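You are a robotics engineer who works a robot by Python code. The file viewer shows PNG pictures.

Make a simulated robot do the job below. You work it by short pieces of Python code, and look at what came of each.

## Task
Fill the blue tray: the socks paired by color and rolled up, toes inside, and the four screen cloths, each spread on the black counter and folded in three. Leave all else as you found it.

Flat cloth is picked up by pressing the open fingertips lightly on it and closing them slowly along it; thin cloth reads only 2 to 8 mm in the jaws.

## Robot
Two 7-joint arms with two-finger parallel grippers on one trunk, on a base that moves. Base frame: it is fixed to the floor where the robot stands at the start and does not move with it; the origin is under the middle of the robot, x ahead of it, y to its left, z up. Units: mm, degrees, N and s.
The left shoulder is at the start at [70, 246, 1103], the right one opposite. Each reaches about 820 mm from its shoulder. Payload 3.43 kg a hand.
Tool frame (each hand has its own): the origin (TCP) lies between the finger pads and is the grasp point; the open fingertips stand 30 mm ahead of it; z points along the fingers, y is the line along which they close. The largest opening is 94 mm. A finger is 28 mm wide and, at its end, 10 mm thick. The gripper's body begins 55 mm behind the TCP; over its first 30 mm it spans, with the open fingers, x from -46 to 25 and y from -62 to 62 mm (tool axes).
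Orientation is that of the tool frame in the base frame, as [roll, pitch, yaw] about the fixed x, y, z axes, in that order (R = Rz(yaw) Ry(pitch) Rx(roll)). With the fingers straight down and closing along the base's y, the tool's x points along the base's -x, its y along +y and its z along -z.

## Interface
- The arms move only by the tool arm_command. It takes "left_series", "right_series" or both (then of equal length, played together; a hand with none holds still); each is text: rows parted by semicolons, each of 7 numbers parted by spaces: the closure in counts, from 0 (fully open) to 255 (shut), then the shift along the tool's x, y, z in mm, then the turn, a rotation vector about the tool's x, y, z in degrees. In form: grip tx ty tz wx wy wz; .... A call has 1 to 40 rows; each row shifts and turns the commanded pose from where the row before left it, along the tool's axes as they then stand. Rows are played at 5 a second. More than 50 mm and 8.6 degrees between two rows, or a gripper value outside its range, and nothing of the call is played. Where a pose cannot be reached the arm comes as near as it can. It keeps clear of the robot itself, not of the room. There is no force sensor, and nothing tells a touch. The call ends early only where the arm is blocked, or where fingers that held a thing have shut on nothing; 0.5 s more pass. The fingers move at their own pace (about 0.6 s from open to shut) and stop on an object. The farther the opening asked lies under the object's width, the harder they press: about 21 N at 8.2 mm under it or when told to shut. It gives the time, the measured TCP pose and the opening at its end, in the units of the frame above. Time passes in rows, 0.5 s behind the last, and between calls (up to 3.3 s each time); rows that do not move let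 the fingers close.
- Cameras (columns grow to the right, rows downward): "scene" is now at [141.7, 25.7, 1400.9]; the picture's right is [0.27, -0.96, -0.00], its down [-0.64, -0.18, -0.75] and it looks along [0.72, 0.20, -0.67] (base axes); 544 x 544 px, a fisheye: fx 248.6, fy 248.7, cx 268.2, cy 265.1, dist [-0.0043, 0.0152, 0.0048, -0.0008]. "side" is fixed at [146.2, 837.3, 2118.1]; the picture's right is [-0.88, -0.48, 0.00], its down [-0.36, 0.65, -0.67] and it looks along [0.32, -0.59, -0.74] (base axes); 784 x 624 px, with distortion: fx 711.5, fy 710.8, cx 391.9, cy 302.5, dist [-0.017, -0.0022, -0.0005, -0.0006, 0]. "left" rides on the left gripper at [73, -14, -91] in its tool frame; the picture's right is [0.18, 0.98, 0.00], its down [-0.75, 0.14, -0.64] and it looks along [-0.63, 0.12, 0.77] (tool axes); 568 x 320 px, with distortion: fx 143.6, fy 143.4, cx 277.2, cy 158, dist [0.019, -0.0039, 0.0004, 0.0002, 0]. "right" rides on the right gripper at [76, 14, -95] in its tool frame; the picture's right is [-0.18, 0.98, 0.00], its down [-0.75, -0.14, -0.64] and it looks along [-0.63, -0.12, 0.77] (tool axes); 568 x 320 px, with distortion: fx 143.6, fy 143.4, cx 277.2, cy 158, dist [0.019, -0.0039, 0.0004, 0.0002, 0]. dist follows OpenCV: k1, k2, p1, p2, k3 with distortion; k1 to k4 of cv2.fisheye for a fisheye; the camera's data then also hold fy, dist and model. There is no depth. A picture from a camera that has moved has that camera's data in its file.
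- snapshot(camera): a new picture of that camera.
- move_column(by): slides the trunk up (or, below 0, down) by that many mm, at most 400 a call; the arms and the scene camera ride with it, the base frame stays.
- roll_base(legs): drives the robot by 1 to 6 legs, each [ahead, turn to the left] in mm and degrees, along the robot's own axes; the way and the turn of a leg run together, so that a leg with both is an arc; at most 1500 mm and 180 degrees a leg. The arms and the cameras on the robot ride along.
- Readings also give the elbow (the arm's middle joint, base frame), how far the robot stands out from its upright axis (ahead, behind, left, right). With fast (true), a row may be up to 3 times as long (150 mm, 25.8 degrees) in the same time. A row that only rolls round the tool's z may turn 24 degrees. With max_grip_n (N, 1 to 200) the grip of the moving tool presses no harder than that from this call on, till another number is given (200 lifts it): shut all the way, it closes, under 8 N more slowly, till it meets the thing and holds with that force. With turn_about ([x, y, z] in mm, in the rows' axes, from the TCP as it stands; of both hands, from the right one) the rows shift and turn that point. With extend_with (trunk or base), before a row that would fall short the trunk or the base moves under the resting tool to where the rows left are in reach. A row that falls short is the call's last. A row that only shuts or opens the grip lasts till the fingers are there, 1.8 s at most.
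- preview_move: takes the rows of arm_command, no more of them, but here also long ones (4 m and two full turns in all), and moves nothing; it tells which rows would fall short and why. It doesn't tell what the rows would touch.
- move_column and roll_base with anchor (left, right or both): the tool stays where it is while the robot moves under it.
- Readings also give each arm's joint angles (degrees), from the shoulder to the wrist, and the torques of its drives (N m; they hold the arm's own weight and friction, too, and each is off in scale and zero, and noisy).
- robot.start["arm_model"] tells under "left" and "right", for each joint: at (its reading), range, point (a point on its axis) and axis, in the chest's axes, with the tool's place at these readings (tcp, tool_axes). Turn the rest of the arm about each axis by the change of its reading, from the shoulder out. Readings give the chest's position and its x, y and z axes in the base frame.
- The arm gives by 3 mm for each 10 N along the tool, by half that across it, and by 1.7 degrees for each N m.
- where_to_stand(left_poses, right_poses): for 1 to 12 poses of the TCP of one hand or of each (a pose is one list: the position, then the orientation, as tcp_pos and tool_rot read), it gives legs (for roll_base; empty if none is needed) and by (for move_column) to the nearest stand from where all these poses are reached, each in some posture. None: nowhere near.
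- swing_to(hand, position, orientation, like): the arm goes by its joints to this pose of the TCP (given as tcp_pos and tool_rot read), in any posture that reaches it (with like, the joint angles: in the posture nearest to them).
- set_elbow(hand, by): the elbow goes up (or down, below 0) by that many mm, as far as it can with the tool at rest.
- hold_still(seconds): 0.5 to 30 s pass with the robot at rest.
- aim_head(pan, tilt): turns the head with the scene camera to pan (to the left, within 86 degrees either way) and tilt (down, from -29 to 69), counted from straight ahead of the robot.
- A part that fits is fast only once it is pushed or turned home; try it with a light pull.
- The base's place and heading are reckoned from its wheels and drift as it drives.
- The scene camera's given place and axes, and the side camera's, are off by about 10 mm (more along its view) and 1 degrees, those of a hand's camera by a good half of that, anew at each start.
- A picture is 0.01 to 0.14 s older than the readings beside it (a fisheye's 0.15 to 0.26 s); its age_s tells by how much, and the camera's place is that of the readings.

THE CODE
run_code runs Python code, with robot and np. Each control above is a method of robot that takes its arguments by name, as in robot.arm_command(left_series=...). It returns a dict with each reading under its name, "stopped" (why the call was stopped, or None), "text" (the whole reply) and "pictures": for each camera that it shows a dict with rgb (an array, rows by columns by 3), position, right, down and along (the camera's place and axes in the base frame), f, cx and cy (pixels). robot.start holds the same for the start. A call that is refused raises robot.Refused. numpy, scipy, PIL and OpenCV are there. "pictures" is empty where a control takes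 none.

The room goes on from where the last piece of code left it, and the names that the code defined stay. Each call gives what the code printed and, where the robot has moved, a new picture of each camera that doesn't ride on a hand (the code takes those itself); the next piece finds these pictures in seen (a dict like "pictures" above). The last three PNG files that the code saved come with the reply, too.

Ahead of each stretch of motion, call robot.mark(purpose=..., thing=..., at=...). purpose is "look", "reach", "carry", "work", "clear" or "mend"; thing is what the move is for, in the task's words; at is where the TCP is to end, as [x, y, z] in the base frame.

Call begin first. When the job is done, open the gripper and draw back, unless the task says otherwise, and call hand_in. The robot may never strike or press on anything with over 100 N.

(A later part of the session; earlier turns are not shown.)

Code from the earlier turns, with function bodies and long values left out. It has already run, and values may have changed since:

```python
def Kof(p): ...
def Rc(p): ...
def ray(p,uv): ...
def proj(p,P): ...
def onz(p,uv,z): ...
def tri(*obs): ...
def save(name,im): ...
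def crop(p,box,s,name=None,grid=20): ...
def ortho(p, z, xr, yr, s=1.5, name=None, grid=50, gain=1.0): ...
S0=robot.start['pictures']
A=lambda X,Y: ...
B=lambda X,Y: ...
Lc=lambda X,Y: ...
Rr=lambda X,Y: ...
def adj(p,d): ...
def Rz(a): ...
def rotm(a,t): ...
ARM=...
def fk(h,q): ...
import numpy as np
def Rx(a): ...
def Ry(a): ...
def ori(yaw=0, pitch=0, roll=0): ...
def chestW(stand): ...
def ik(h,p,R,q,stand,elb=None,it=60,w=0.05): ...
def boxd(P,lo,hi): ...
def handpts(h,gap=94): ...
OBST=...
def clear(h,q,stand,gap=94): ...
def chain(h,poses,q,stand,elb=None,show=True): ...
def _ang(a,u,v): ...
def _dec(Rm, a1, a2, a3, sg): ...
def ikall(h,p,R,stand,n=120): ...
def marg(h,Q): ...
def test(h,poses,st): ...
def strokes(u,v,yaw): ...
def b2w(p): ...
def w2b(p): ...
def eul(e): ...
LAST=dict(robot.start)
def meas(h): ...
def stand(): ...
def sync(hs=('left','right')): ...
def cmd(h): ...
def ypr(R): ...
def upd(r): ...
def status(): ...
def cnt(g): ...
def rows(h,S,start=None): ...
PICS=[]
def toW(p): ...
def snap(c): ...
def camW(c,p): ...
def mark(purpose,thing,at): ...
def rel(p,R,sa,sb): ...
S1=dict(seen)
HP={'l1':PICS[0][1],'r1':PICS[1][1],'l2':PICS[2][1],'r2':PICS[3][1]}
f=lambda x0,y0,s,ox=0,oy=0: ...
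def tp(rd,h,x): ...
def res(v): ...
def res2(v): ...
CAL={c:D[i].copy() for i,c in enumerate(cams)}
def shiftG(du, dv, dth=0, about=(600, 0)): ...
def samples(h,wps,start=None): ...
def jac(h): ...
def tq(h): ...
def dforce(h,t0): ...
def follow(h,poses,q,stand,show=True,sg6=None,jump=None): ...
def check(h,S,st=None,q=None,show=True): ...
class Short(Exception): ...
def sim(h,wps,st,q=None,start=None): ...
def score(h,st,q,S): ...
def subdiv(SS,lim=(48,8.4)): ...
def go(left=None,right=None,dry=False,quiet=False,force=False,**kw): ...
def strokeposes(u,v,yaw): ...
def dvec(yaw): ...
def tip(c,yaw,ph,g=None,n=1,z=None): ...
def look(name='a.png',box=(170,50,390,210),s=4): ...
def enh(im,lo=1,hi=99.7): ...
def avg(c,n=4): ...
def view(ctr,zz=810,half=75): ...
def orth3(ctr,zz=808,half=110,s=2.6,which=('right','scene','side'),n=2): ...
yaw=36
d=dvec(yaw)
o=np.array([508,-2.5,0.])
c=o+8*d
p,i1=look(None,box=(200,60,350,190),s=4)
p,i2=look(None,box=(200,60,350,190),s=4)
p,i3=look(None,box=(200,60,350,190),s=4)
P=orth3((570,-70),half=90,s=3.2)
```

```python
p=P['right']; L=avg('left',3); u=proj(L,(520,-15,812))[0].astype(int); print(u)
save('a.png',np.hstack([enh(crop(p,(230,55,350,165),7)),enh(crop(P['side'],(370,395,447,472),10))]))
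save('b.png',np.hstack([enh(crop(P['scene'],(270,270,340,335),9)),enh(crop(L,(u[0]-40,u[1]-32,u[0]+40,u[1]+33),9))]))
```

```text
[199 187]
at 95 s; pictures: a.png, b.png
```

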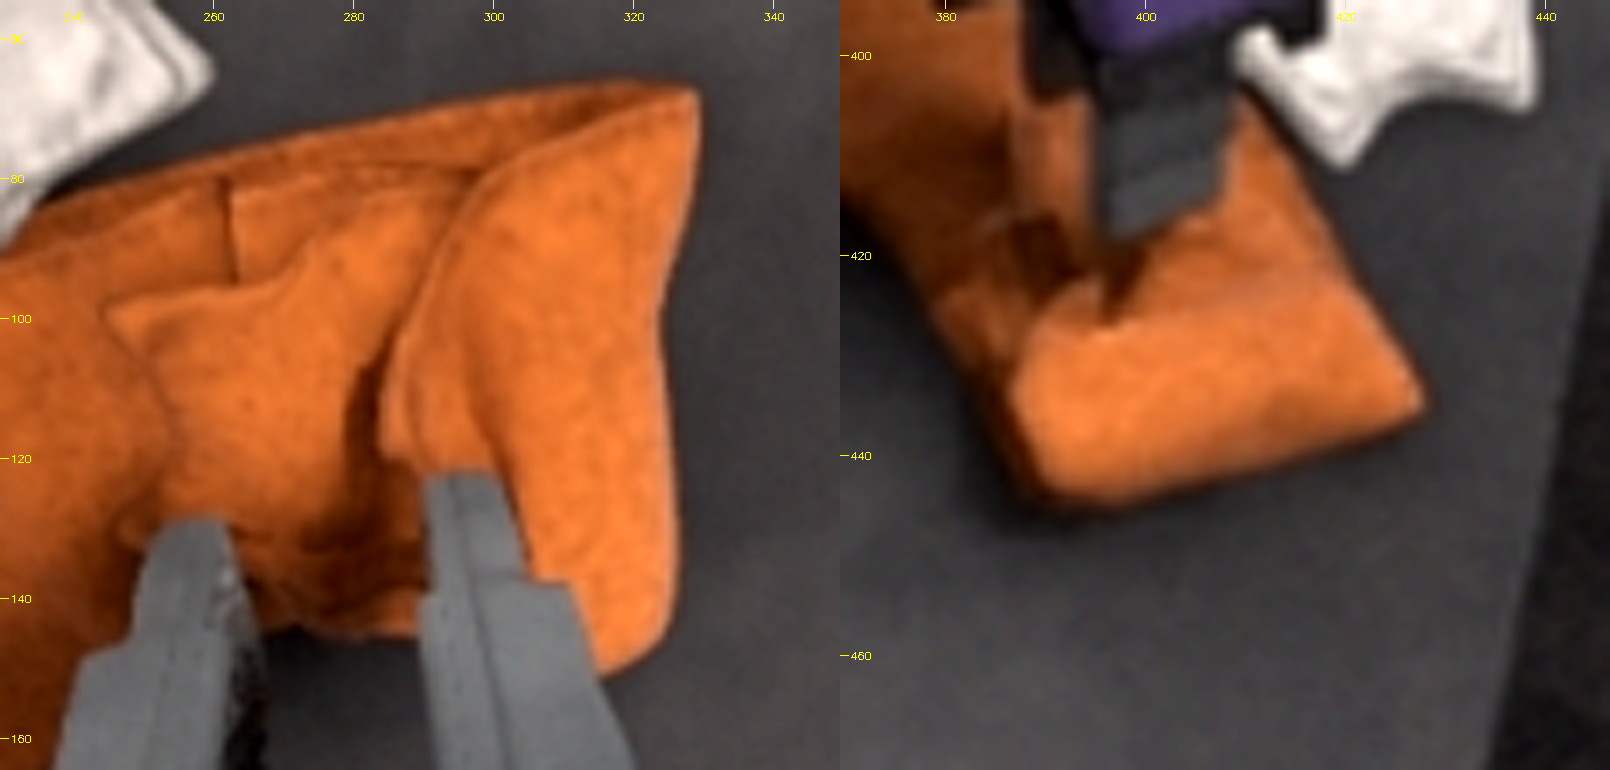

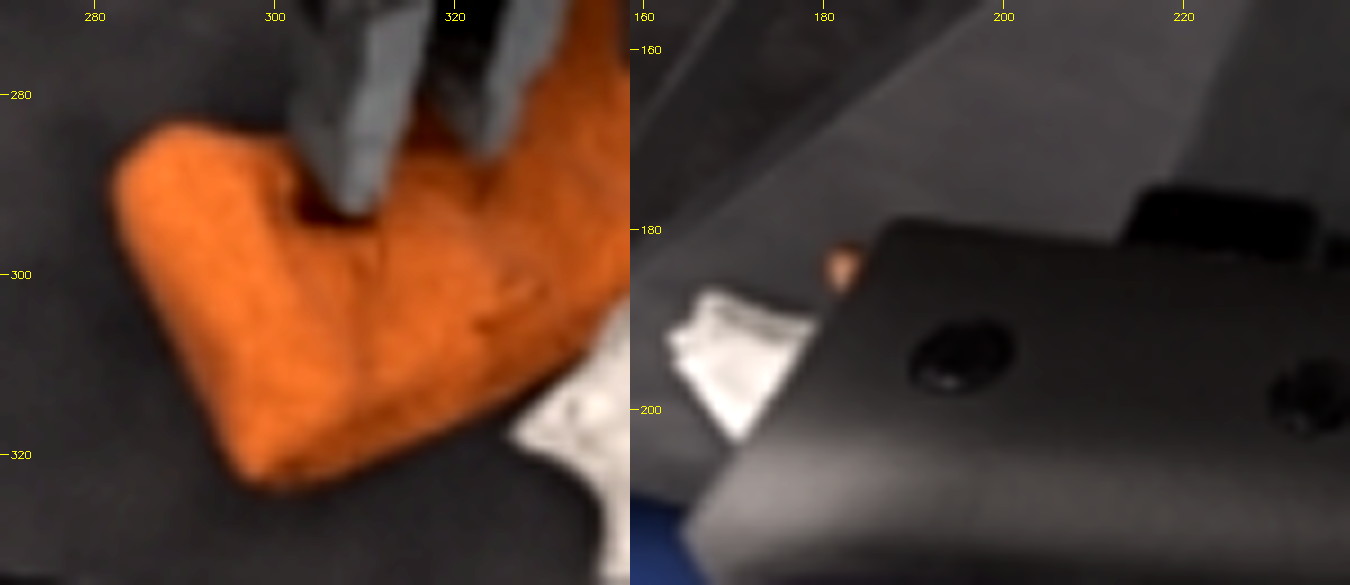

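```python
def intool(p,rd,h,uv,x):
    T=eul(rd[h+'_tool_rot']); o_=T.T@(p['position']-np.array(rd[h+'_tcp_pos'])); dd=ray(p,uv)@T
    return (o_+dd*((x-o_[0])/dd[:,0])[:,None]).round(1)
pl=adj(S0['left'],CAL['left']); pr_=adj(S0['right'],CAL['right'])
save('a.png',np.vstack([enh(crop(S0['left'],(145,110,385,250),6)),enh(crop(S0['right'],(140,105,440,260),4.8))]))
pl2=adj(HP['l2'],CAL['left']); rd=PICS[2][3]; g5=f(150,100,5)
print(intool(pl2,rd,'left',[g5(455,123),g5(432,188),g5(400,192),g5(315,372),g5(290,385),g5(285,405),g5(805,182),g5(822,258),g5(850,268),g5(912,455),g5(935,465)],14))
print(intool(pl2,rd,'left',[g5(195,397),g5(1038,510),g5(76,570),g5(1122,678)],20))
```

```text
[[ 14.  -35.   26.9]
 [ 14.  -34.3   3.2]
 [ 14.  -38.9   0.4]
 [ 14.  -38.7 -41.1]
 [ 14.  -40.7 -43.6]
 [ 14.  -40.2 -46.7]
 [ 14.   37.8  28.9]
 [ 14.   36.2   2. ]
 [ 14.   41.2   0.3]
 [ 14.   40.5 -41.3]
 [ 14.   43.5 -42.5]]
[[ 20.  -46.7 -51.8]
 [ 20.   50.7 -52.3]
 [ 20.  -47.3 -71.2]
 [ 20.   51.  -71.5]]
at 95 s; pictures: a.png
```

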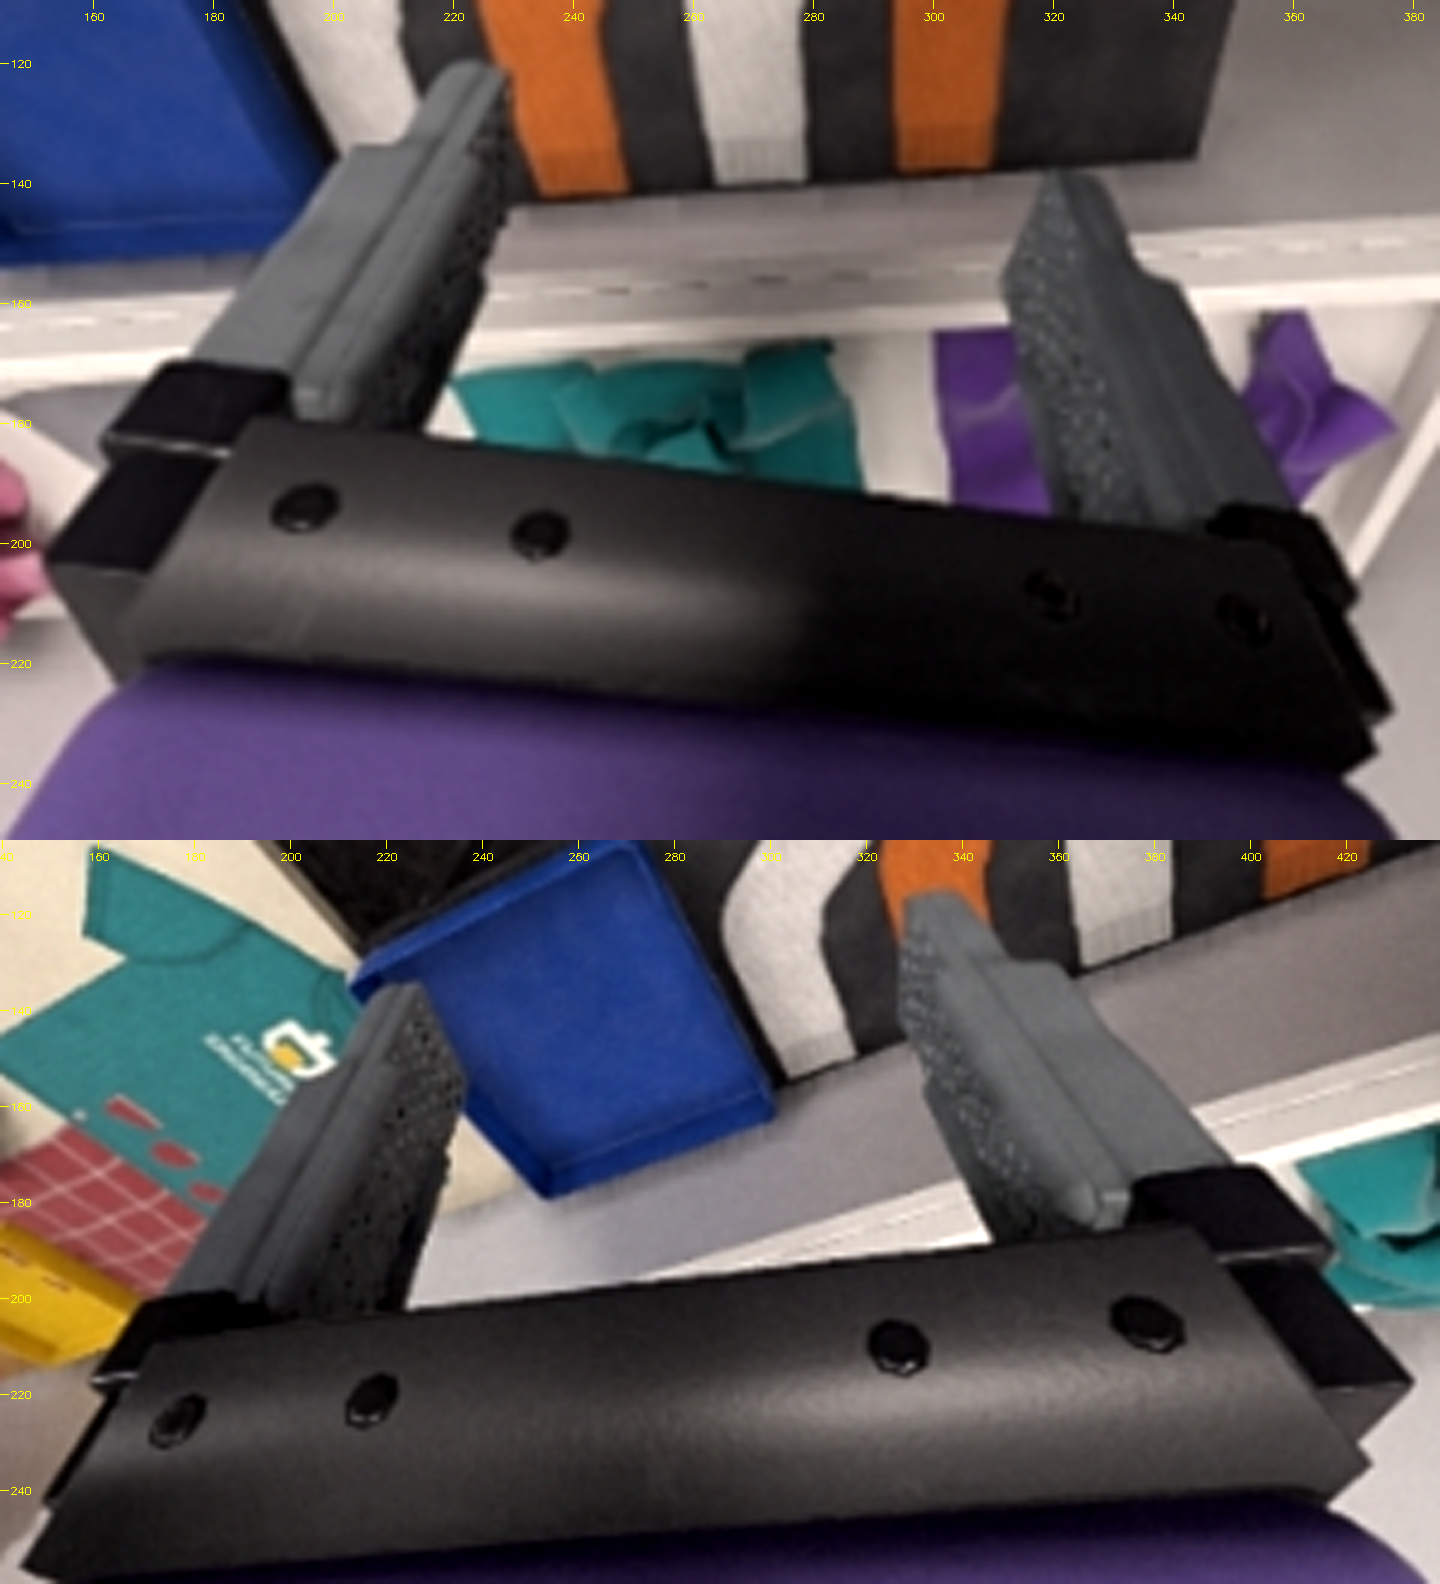

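```python
def palm(ctr,yaw,h,zc,n=1,ph=82,g=94):
    R=ori(yaw,0,ph); yc=-np.interp(zc,[-2,10],[61,57])*np.sign(ph)
    return (n,np.array([ctr[0],ctr[1],800+h])-R@np.array([0,yc,zc]),R,g)
yaw=33; d=dvec(yaw); o=np.array([523,-25,0.])
w=[tip(o+0*d,yaw,35,60,5,z=890),palm(o,yaw,42,-55,6),palm(o,yaw,19,-55,3)]
w2=[palm(o+20*d,yaw,19,-35,3),palm(o+42*d,yaw,20,-13,3)]
go(right=w+w2+[palm(o+82*d,yaw,22,27,6)],dry=True)
mark('work','orange socks',palm(o+82*d,yaw,22,27)[1])
go(right=w,quiet=True)
p1=snap('right'); s1=snap('scene')
go(right=w2)
p2=snap('right'); s2=snap('scene')
save('a.png',np.vstack([np.hstack([enh(crop(p1,(120,60,320,260),3)),enh(crop(p2,(120,60,320,260),3))]),np.hstack([enh(crop(s1,(265,240,365,340),6)),enh(crop(s2,(265,240,365,340),6))])]))
```

```text
right step [18.8  7.8] added 0 right rows 26 bad [] clear (('trayL', -12), 13) margin 34.0 J3 maxdq 7.0 qend [  66.   56.  110.   88.   10. -100.   31.] elb [ 405. -460.  919.]
STOPPED: stopped in row 14 (right hand): the arm was blocked; the commanded pose is now the measured one
MSG ['stopped in row 14 (right hand): the arm was blocked; the commanded pose is now the measured one']
t 99.4 stand [ 81.5 -36.5  10.2 984.1]
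left [450.8 325.  914.8] ypr [-50.3  10.3   0.2] gap 44.3 dcmd [-0.7  1.4 -0.4] q [ 79.  75. 122. 120.  57. 125. 121.] ('shelf', 140, array([156., 505., 982.]))
right [489.2  28.6 882.1] ypr [35.4  2.8 81.9] gap 94.0 dcmd [0. 0. 0.] q [ 68.  48. 104. 106.  -7. -67.  24.] ('trayN', 3, array([ 427., -424.,  909.]))
Traceback (most recent call last):
  File "code55", line 10, in <module>
    go(right=w,quiet=True)
    ~~^^^^^^^^^^^^^^^^^^^^
  File "code38", line 36, in go
    sync(tuple(SS)); status(); raise Short('call ended early')
                               ^^^^^^^^^^^^^^^^^^^^^^^^^^^^^^^
Short: call ended early
at 100 s; pictures: scene, side
```

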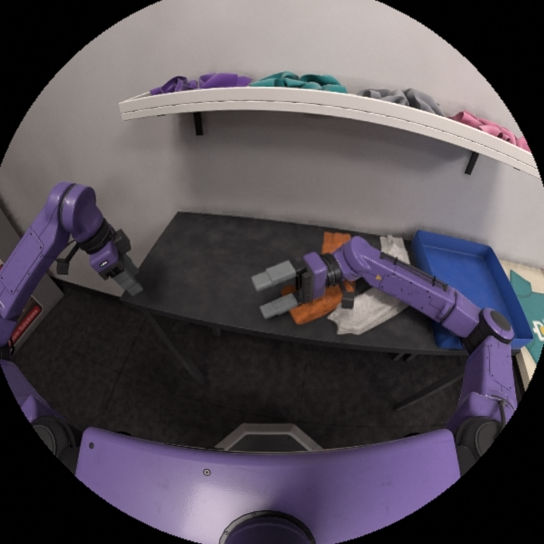

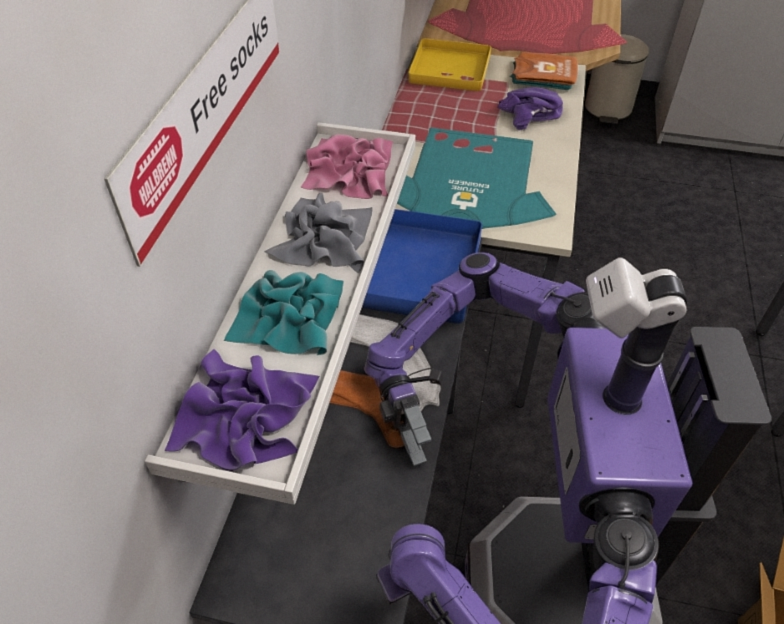

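```python
print(LAST['right_joint torques'], LAST['right_elbow'])
_check=check
def check(h,S,st=None,q=None,show=True,minclear=4):
    st=st or stand(); q=np.array(LAST[h+'_joint angles']) if q is None else q
    o=follow(h,[(s[0],s[1]) for s in S],q,st,False,jump=45)
    bad=[i for i,x in enumerate(o) if x is None]; ok=[(i,x) for i,x in enumerate(o) if x]
    if not ok: print(h,'unreachable'); return None
    cl=[(clear(h,x[0],st,max(S[i][2],5))[:2],i) for i,x in ok]; c=min(cl,key=lambda a:a[0][1])
    qq=np.array([q]+[x[0] for i,x in ok]); m=np.minimum(qq[1:]-ARM[h]['rng'][:,0],ARM[h]['rng'][:,1]-qq[1:]).min(0)
    if show: print(h,'rows',len(S),'bad',bad,'clear',c,'margin',m.min().round(),'J%d'%(m.argmin()+1),'maxdq',np.abs(np.diff(qq,axis=0)).max().round(),'qend',qq[-1].round(),'elb',ok[-1][1][1][2])
    return None if (bad or c[0][1]<minclear) else qq[-1]
mark('mend','right elbow off the blue tray',meas('right')[0])
r=upd(robot.set_elbow(hand='right',by=130)); sync(('right',)); status()
sd=avg('side',2)
save('a.png',np.hstack([ortho(camW('side',S1['side']),855,(430,680),(-720,-320),2,grid=20),ortho(sd,855,(430,680),(-720,-320),2,grid=20)]))
```

```text
[10.11, -1.21, 9.53, 1.39, 0.95, 0.21, 0.04] [534.0, -289.0, 909.0]
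t 101.1 stand [ 83.7 -38.1  10.3 983.7]
left [452.9 323.3 914.3] ypr [-50.3  10.1   0.1] gap 44.3 dcmd [ 1.3 -0.3 -0.9] q [ 79.  75. 123. 119.  57. 126. 121.] ('shelf', 138, array([159., 503., 980.]))
right [491.4  27.1 881.6] ypr [34.1  1.4 82. ] gap 94.0 dcmd [0. 0. 0.] q [108.  43.  56. 106.  32. -64.  -6.] ('top', 28, array([ 447., -404., 1039.]))
at 101 s; pictures: scene, side, a.png
```

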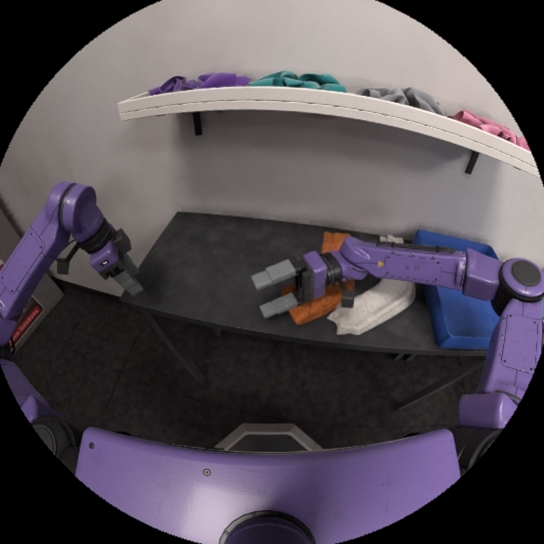

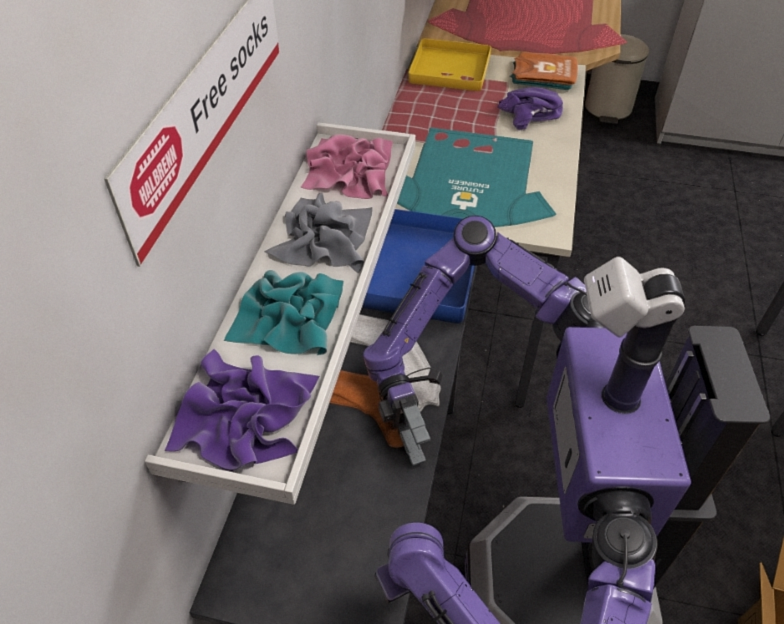

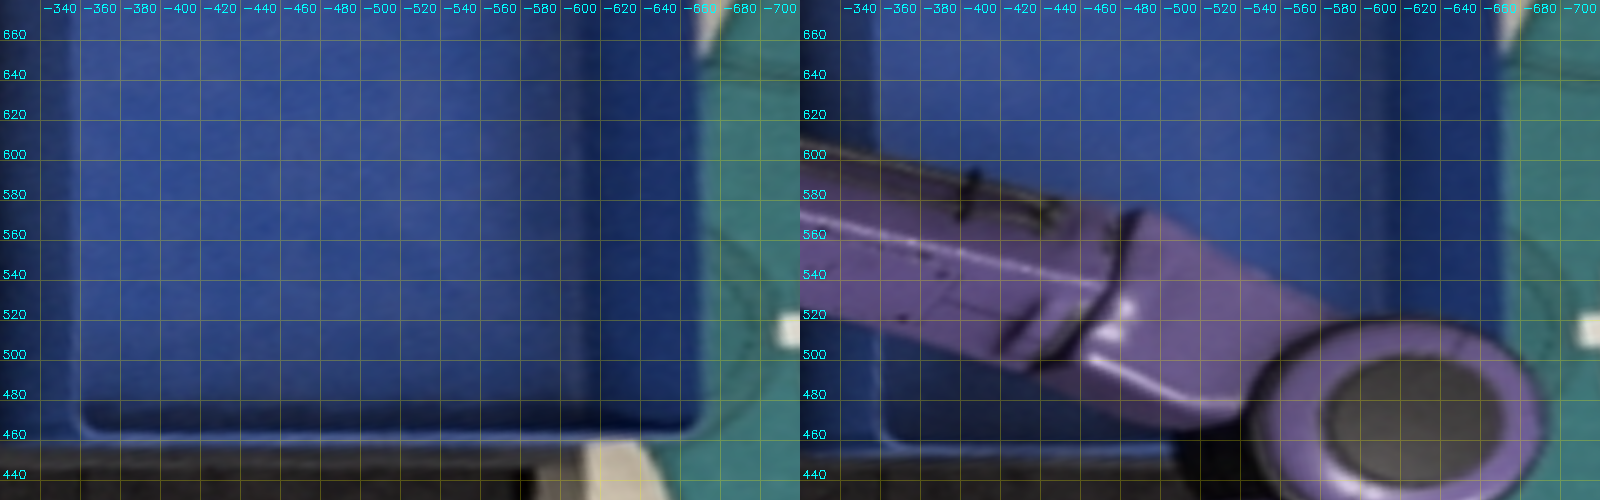

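```python
OBST.update({'trayL':((454,-365,790),(816,-357,856)),'trayR':((454,-677,790),(816,-668,856)),'trayN':((453,-677,790),(460,-357,856)),'trayF':((808,-677,790),(816,-357,856))})
mark('work','orange socks',palm(o+82*d,yaw,22,27)[1])
go(right=[palm(o,yaw,19,-55,2)],quiet=True)
p1=snap('right'); s1=snap('scene')
go(right=w2)
p2=snap('right'); s2=snap('scene')
save('a.png',np.vstack([np.hstack([enh(crop(p1,(60,60,260,260),3)),enh(crop(p2,(60,60,260,260),3))]),np.hstack([enh(crop(s1,(265,240,365,340),6)),enh(crop(s2,(265,240,365,340),6))])]))
```

```text
t 103.7 stand [ 83.6 -38.2  10.3 983.7]
left [452.8 323.2 914.2] ypr [-50.3  10.2   0.1] gap 44.3 dcmd [ 1.2 -0.4 -1. ] q [ 79.  75. 123. 120.  57. 125. 121.] ('shelf', 138, array([158., 503., 980.]))
right [533.6 -42.3 878.7] ypr [33.5  0.7 81.9] gap 94.0 dcmd [-0.7  0.1  0.1] q [109.  50.  53.  99.  33. -79.   0.] ('top', 25, array([ 430., -434., 1034.]))
at 104 s; pictures: scene, side, a.png
```

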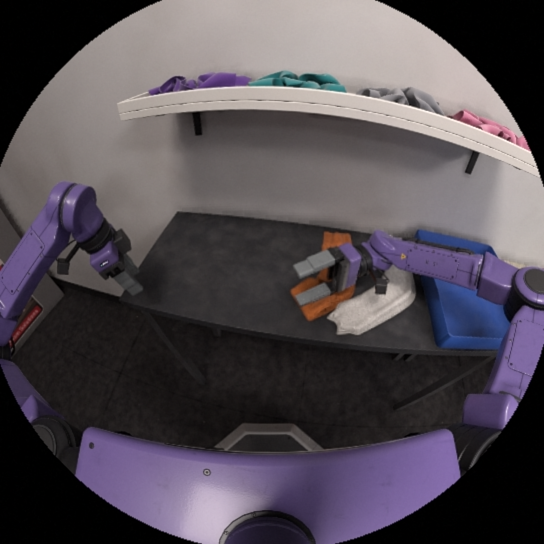

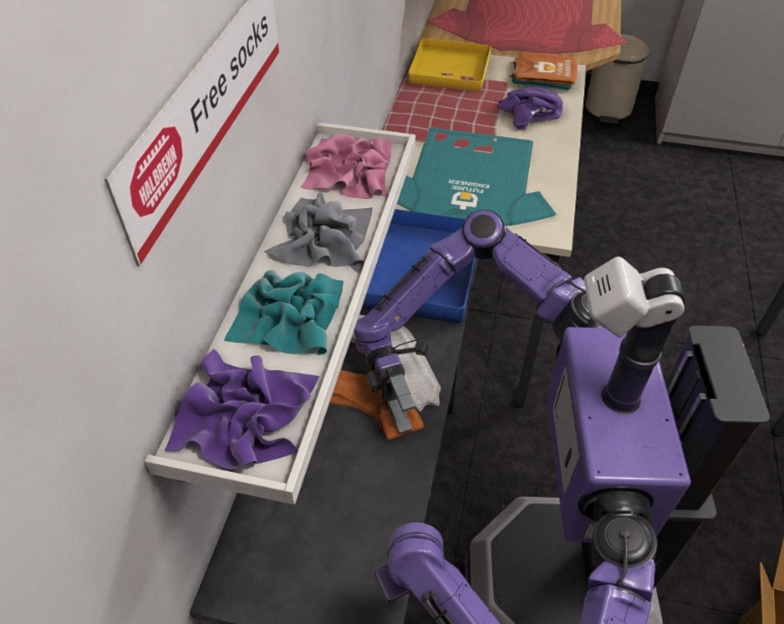

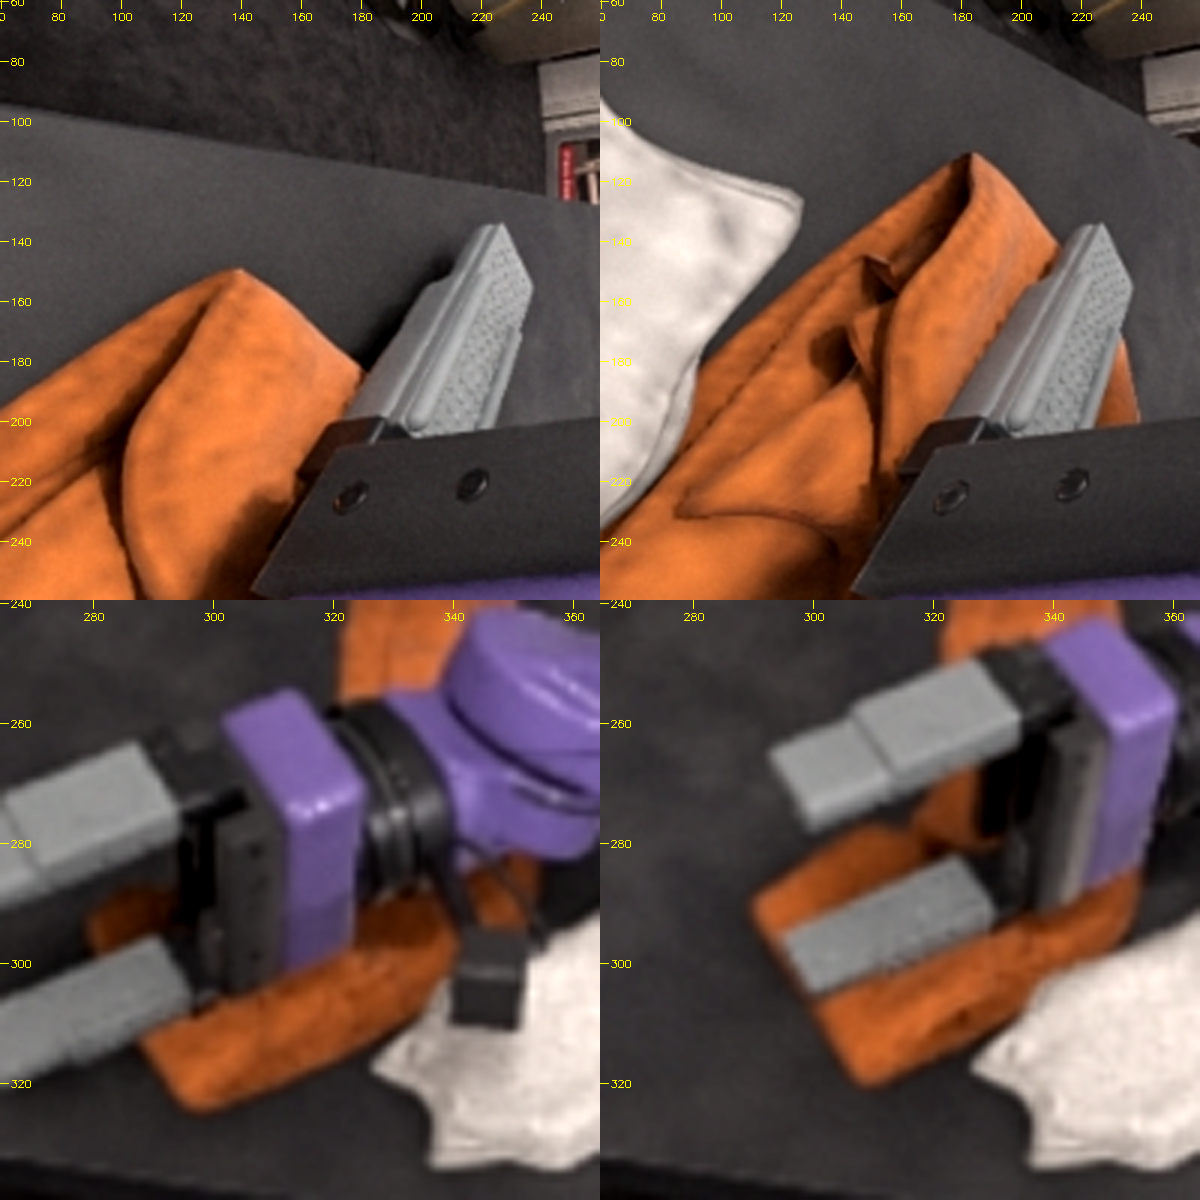

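```python
go(right=[palm(o+62*d,yaw,21,7,3),palm(o+80*d,yaw,22,25,3)])
p2=avg('right',2); s2=avg('scene',2); sd=avg('side',2)
save('a.png',np.hstack([enh(crop(p2,(100,60,280,240),4)),enh(crop(s2,(280,250,370,340),8))]))
save('b.png',np.hstack([enh(ortho(x,812,(480,680),(-170,30),3.5,grid=20)) for x in(s2,sd)]))
```

```text
t 105.4 stand [ 83.7 -38.4  10.3 983.7]
left [452.9 323.1 914.2] ypr [-50.3  10.2   0.1] gap 44.3 dcmd [ 1.3 -0.5 -1. ] q [ 79.  75. 123. 120.  57. 125. 121.] ('shelf', 138, array([158., 503., 980.]))
right [ 574.6 -106.4  881.6] ypr [32.8  0.  82. ] gap 94.0 dcmd [-1.2 -0.2 -0.3] q [109.  53.  52.  90.  36. -95.   8.] ('top', 28, array([ 421., -447., 1029.]))
at 105 s; pictures: scene, side, a.png, b.png
```

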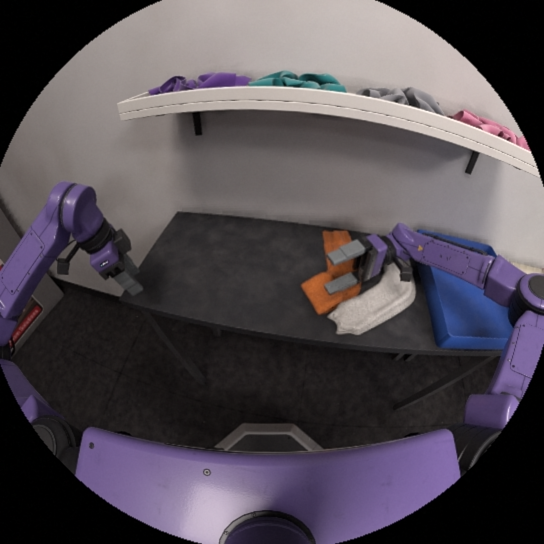

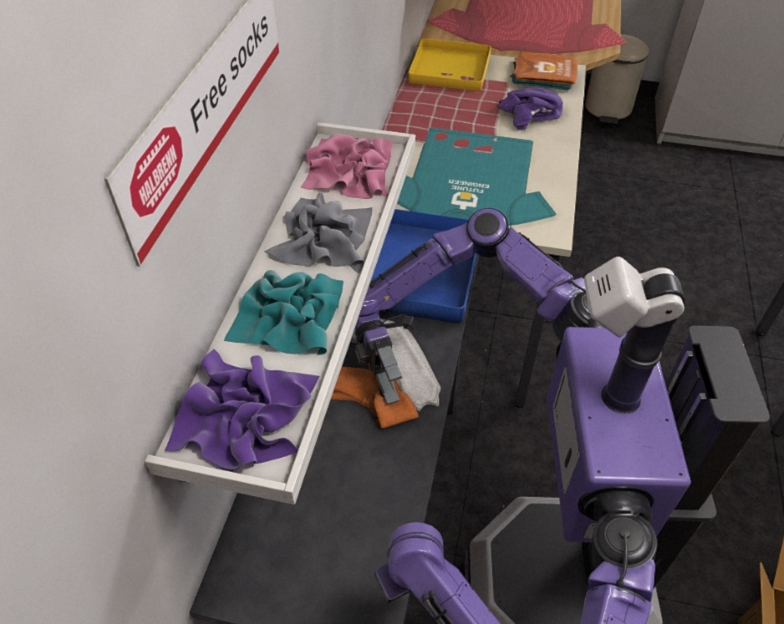

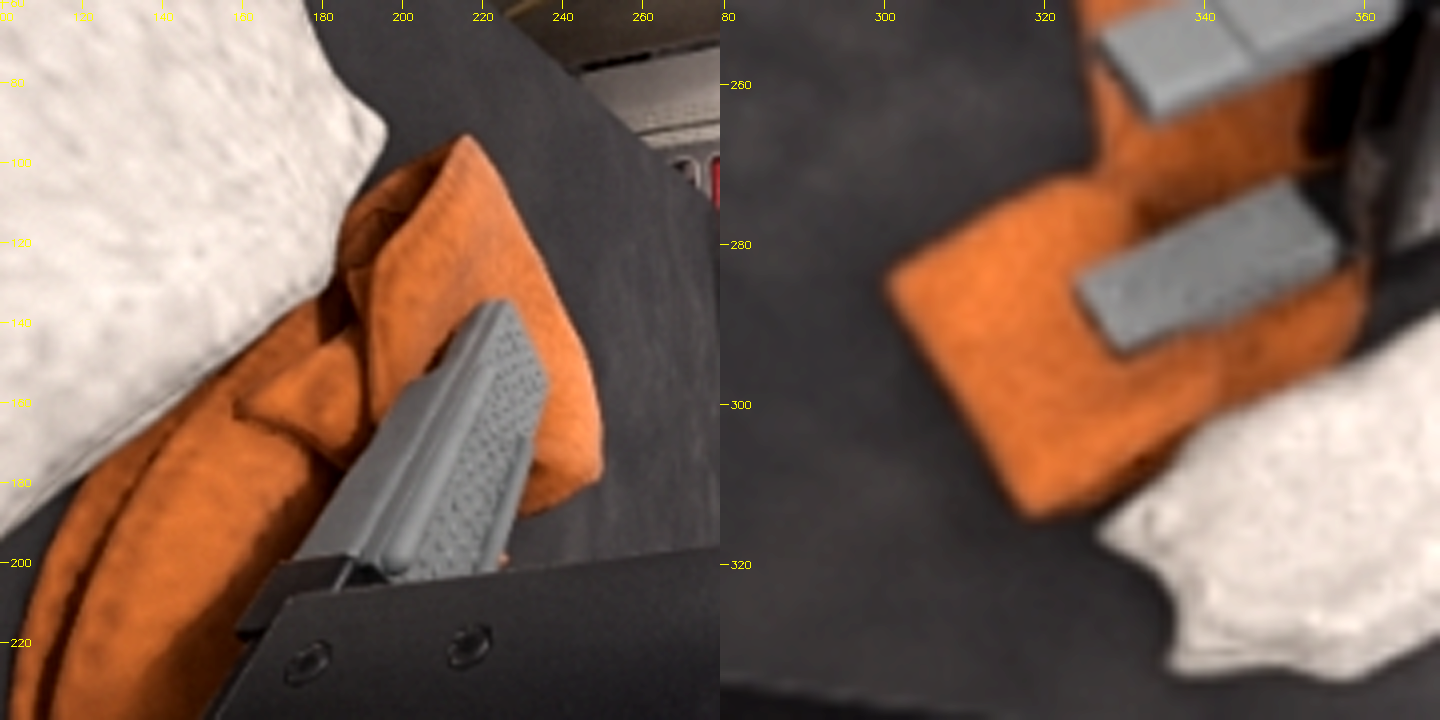

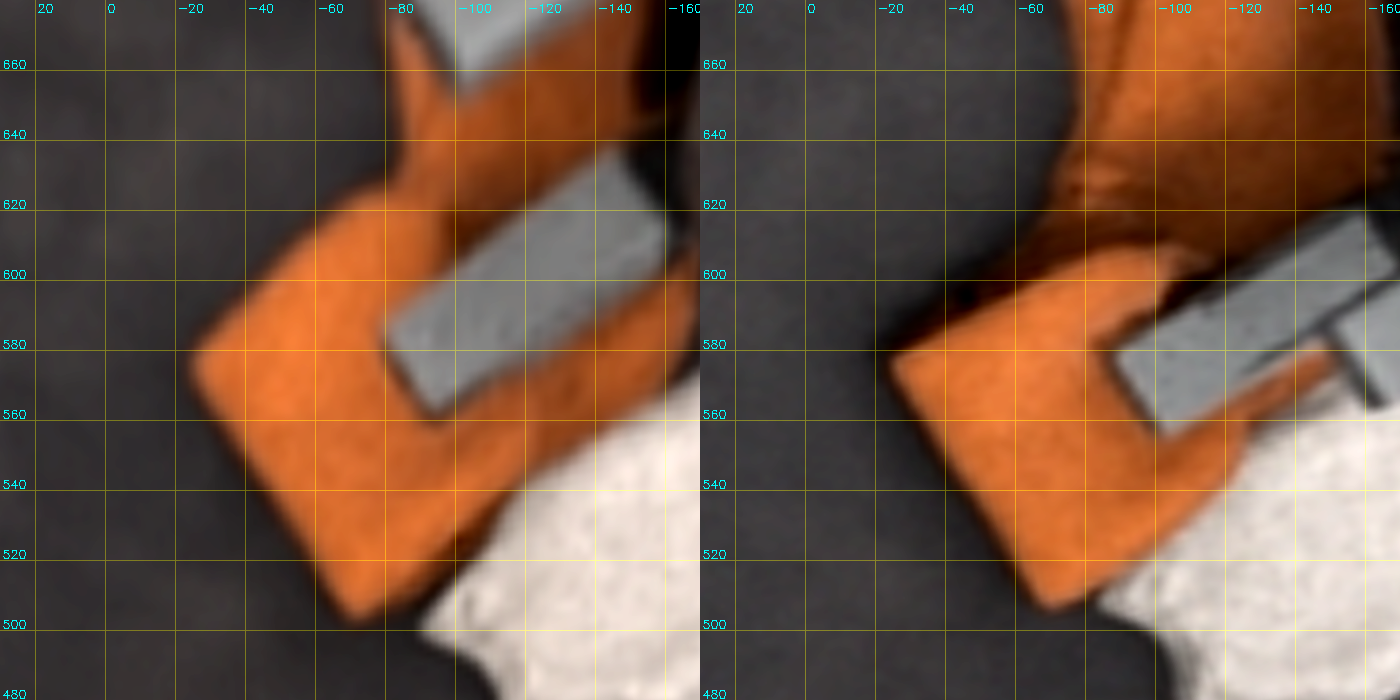

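```python
mark('mend','orange socks',palm(o-150*d,yaw,9,25,ph=85)[1])
w=[palm(o+72*d,yaw,17,25,2,ph=83),palm(o+10*d,yaw,13,25,5,ph=85),palm(o-50*d,yaw,9,25,5,ph=85),palm(o-150*d,yaw,8,25,7,ph=85)]
print(go(right=w,dry=True))
```

```text
right step [17.1  0.5] added 0 right rows 19 bad [] clear (('top', 10), 14) margin 37.0 J4 maxdq 3.0 qend [106.  33.  55. 107.  42. -56. -19.] elb [ 467. -359. 1039.]
True
at 105 s; pictures: none, as the robot has not moved
```

```python
go(right=w+[palm(o-165*d,yaw,45,25,3,ph=80)])
s2=avg('scene',2); sd=avg('side',2)
save('b.png',np.hstack([enh(ortho(x,803,(440,840),(-230,150),2.2,grid=20)) for x in(s2,sd)]))
```

```text
t 110.2 stand [ 83.5 -38.2  10.3 983.7]
left [452.9 323.2 914. ] ypr [-50.3  10.2   0.1] gap 44.3 dcmd [ 1.3 -0.4 -1.2] q [ 79.  75. 123. 120.  57. 125. 121.] ('shelf', 138, array([159., 503., 980.]))
right [440.8 100.6 905. ] ypr [32.4 -0.6 80.2] gap 94.0 dcmd [-0.3 -0.4 -0.5] q [111.  33.  60. 110.  35. -50. -10.] ('top', 53, array([ 462., -357., 1062.]))
at 110 s; pictures: scene, side, b.png
```

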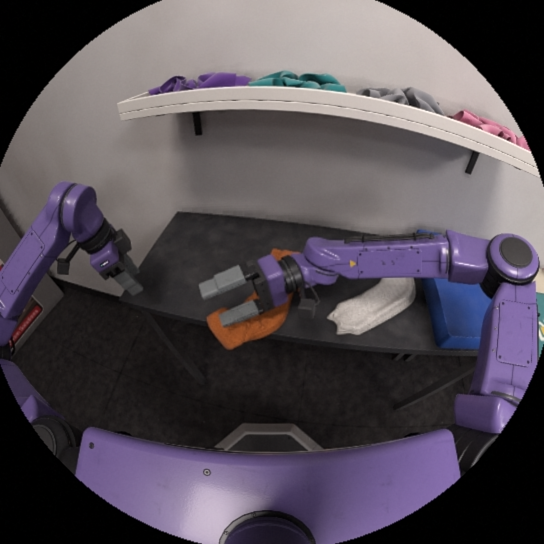

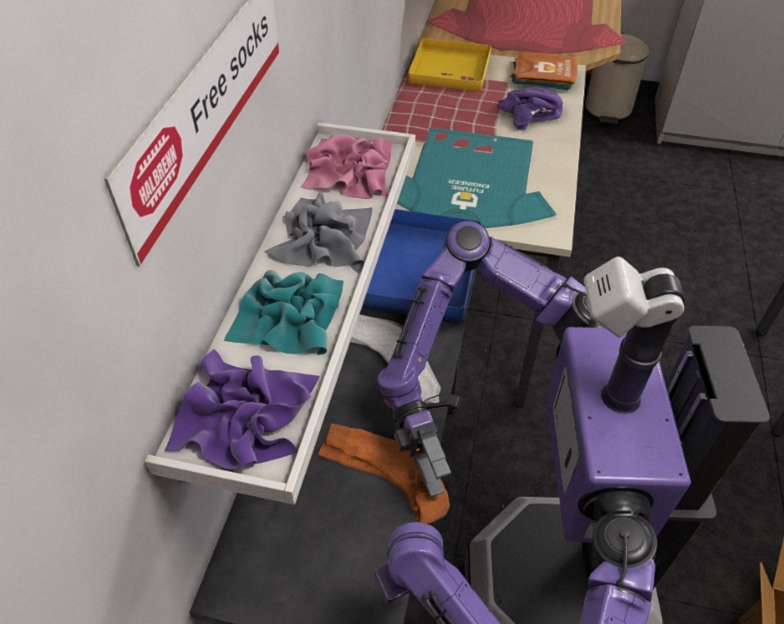

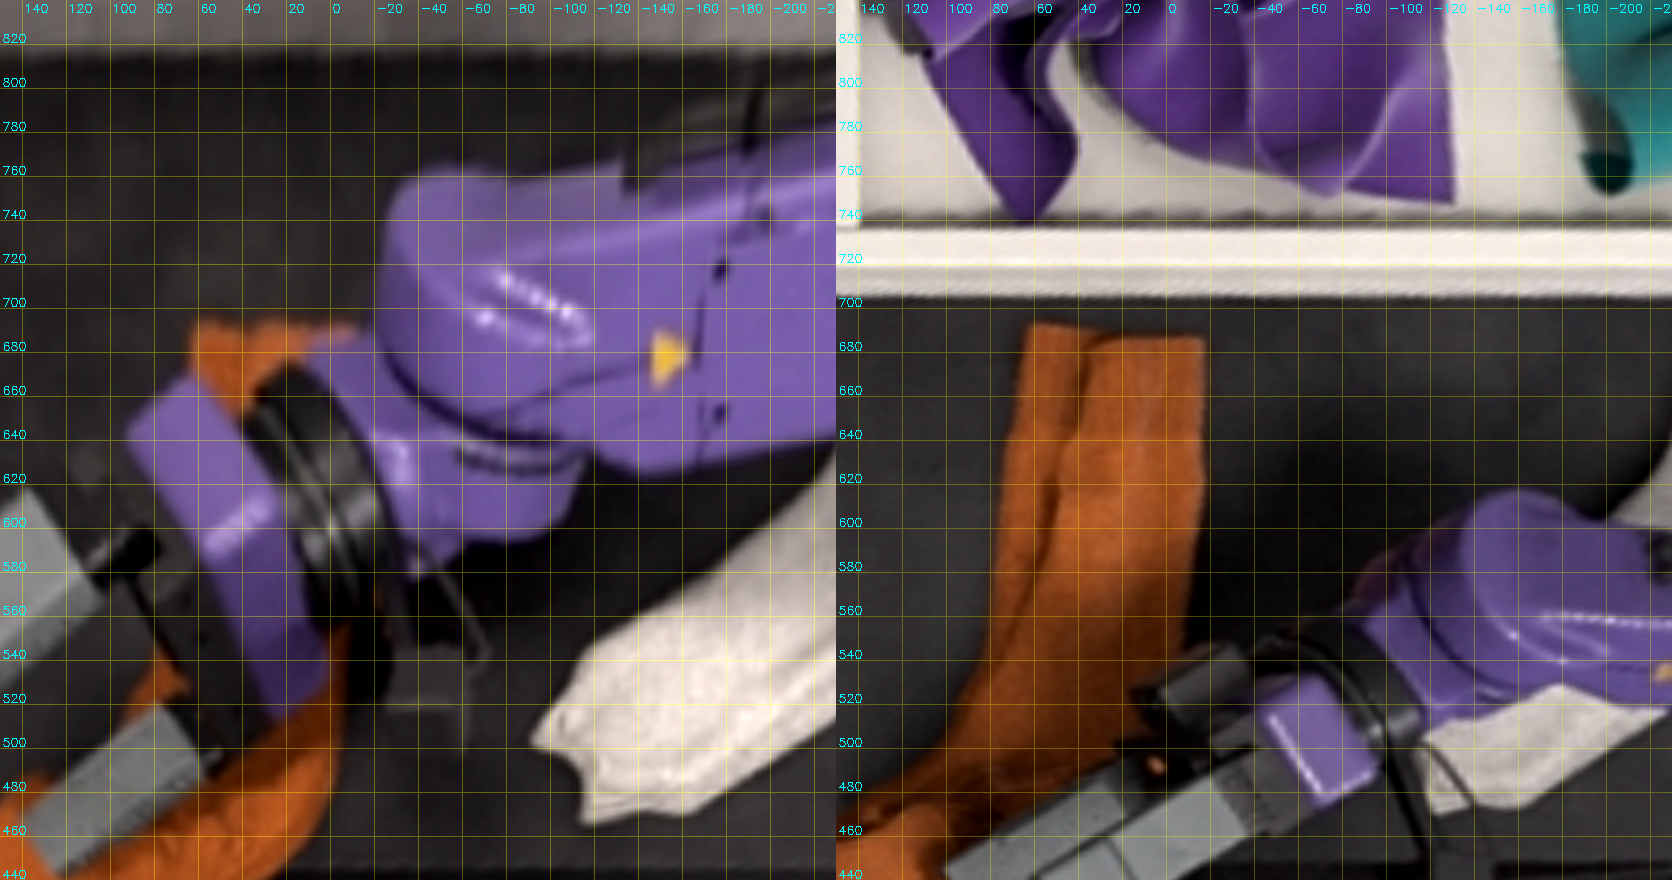

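```python
p=avg('right',3); L=avg('left',3)
print(proj(L,[(440,125,810),(500,40,805)]).round())
save('a.png',np.hstack([enh(crop(p,(40,70,280,300),3.4)),enh(crop(s2,(195,280,295,360),9.775))[:782]]))
save('b.png',np.hstack([enh(crop(L,(110,60,290,220),4.5)),enh(crop(sd,(385,450,475,530),9))]))
```

```text
[[197. 152.]
 [204. 177.]]
at 110 s; pictures: a.png, b.png
```

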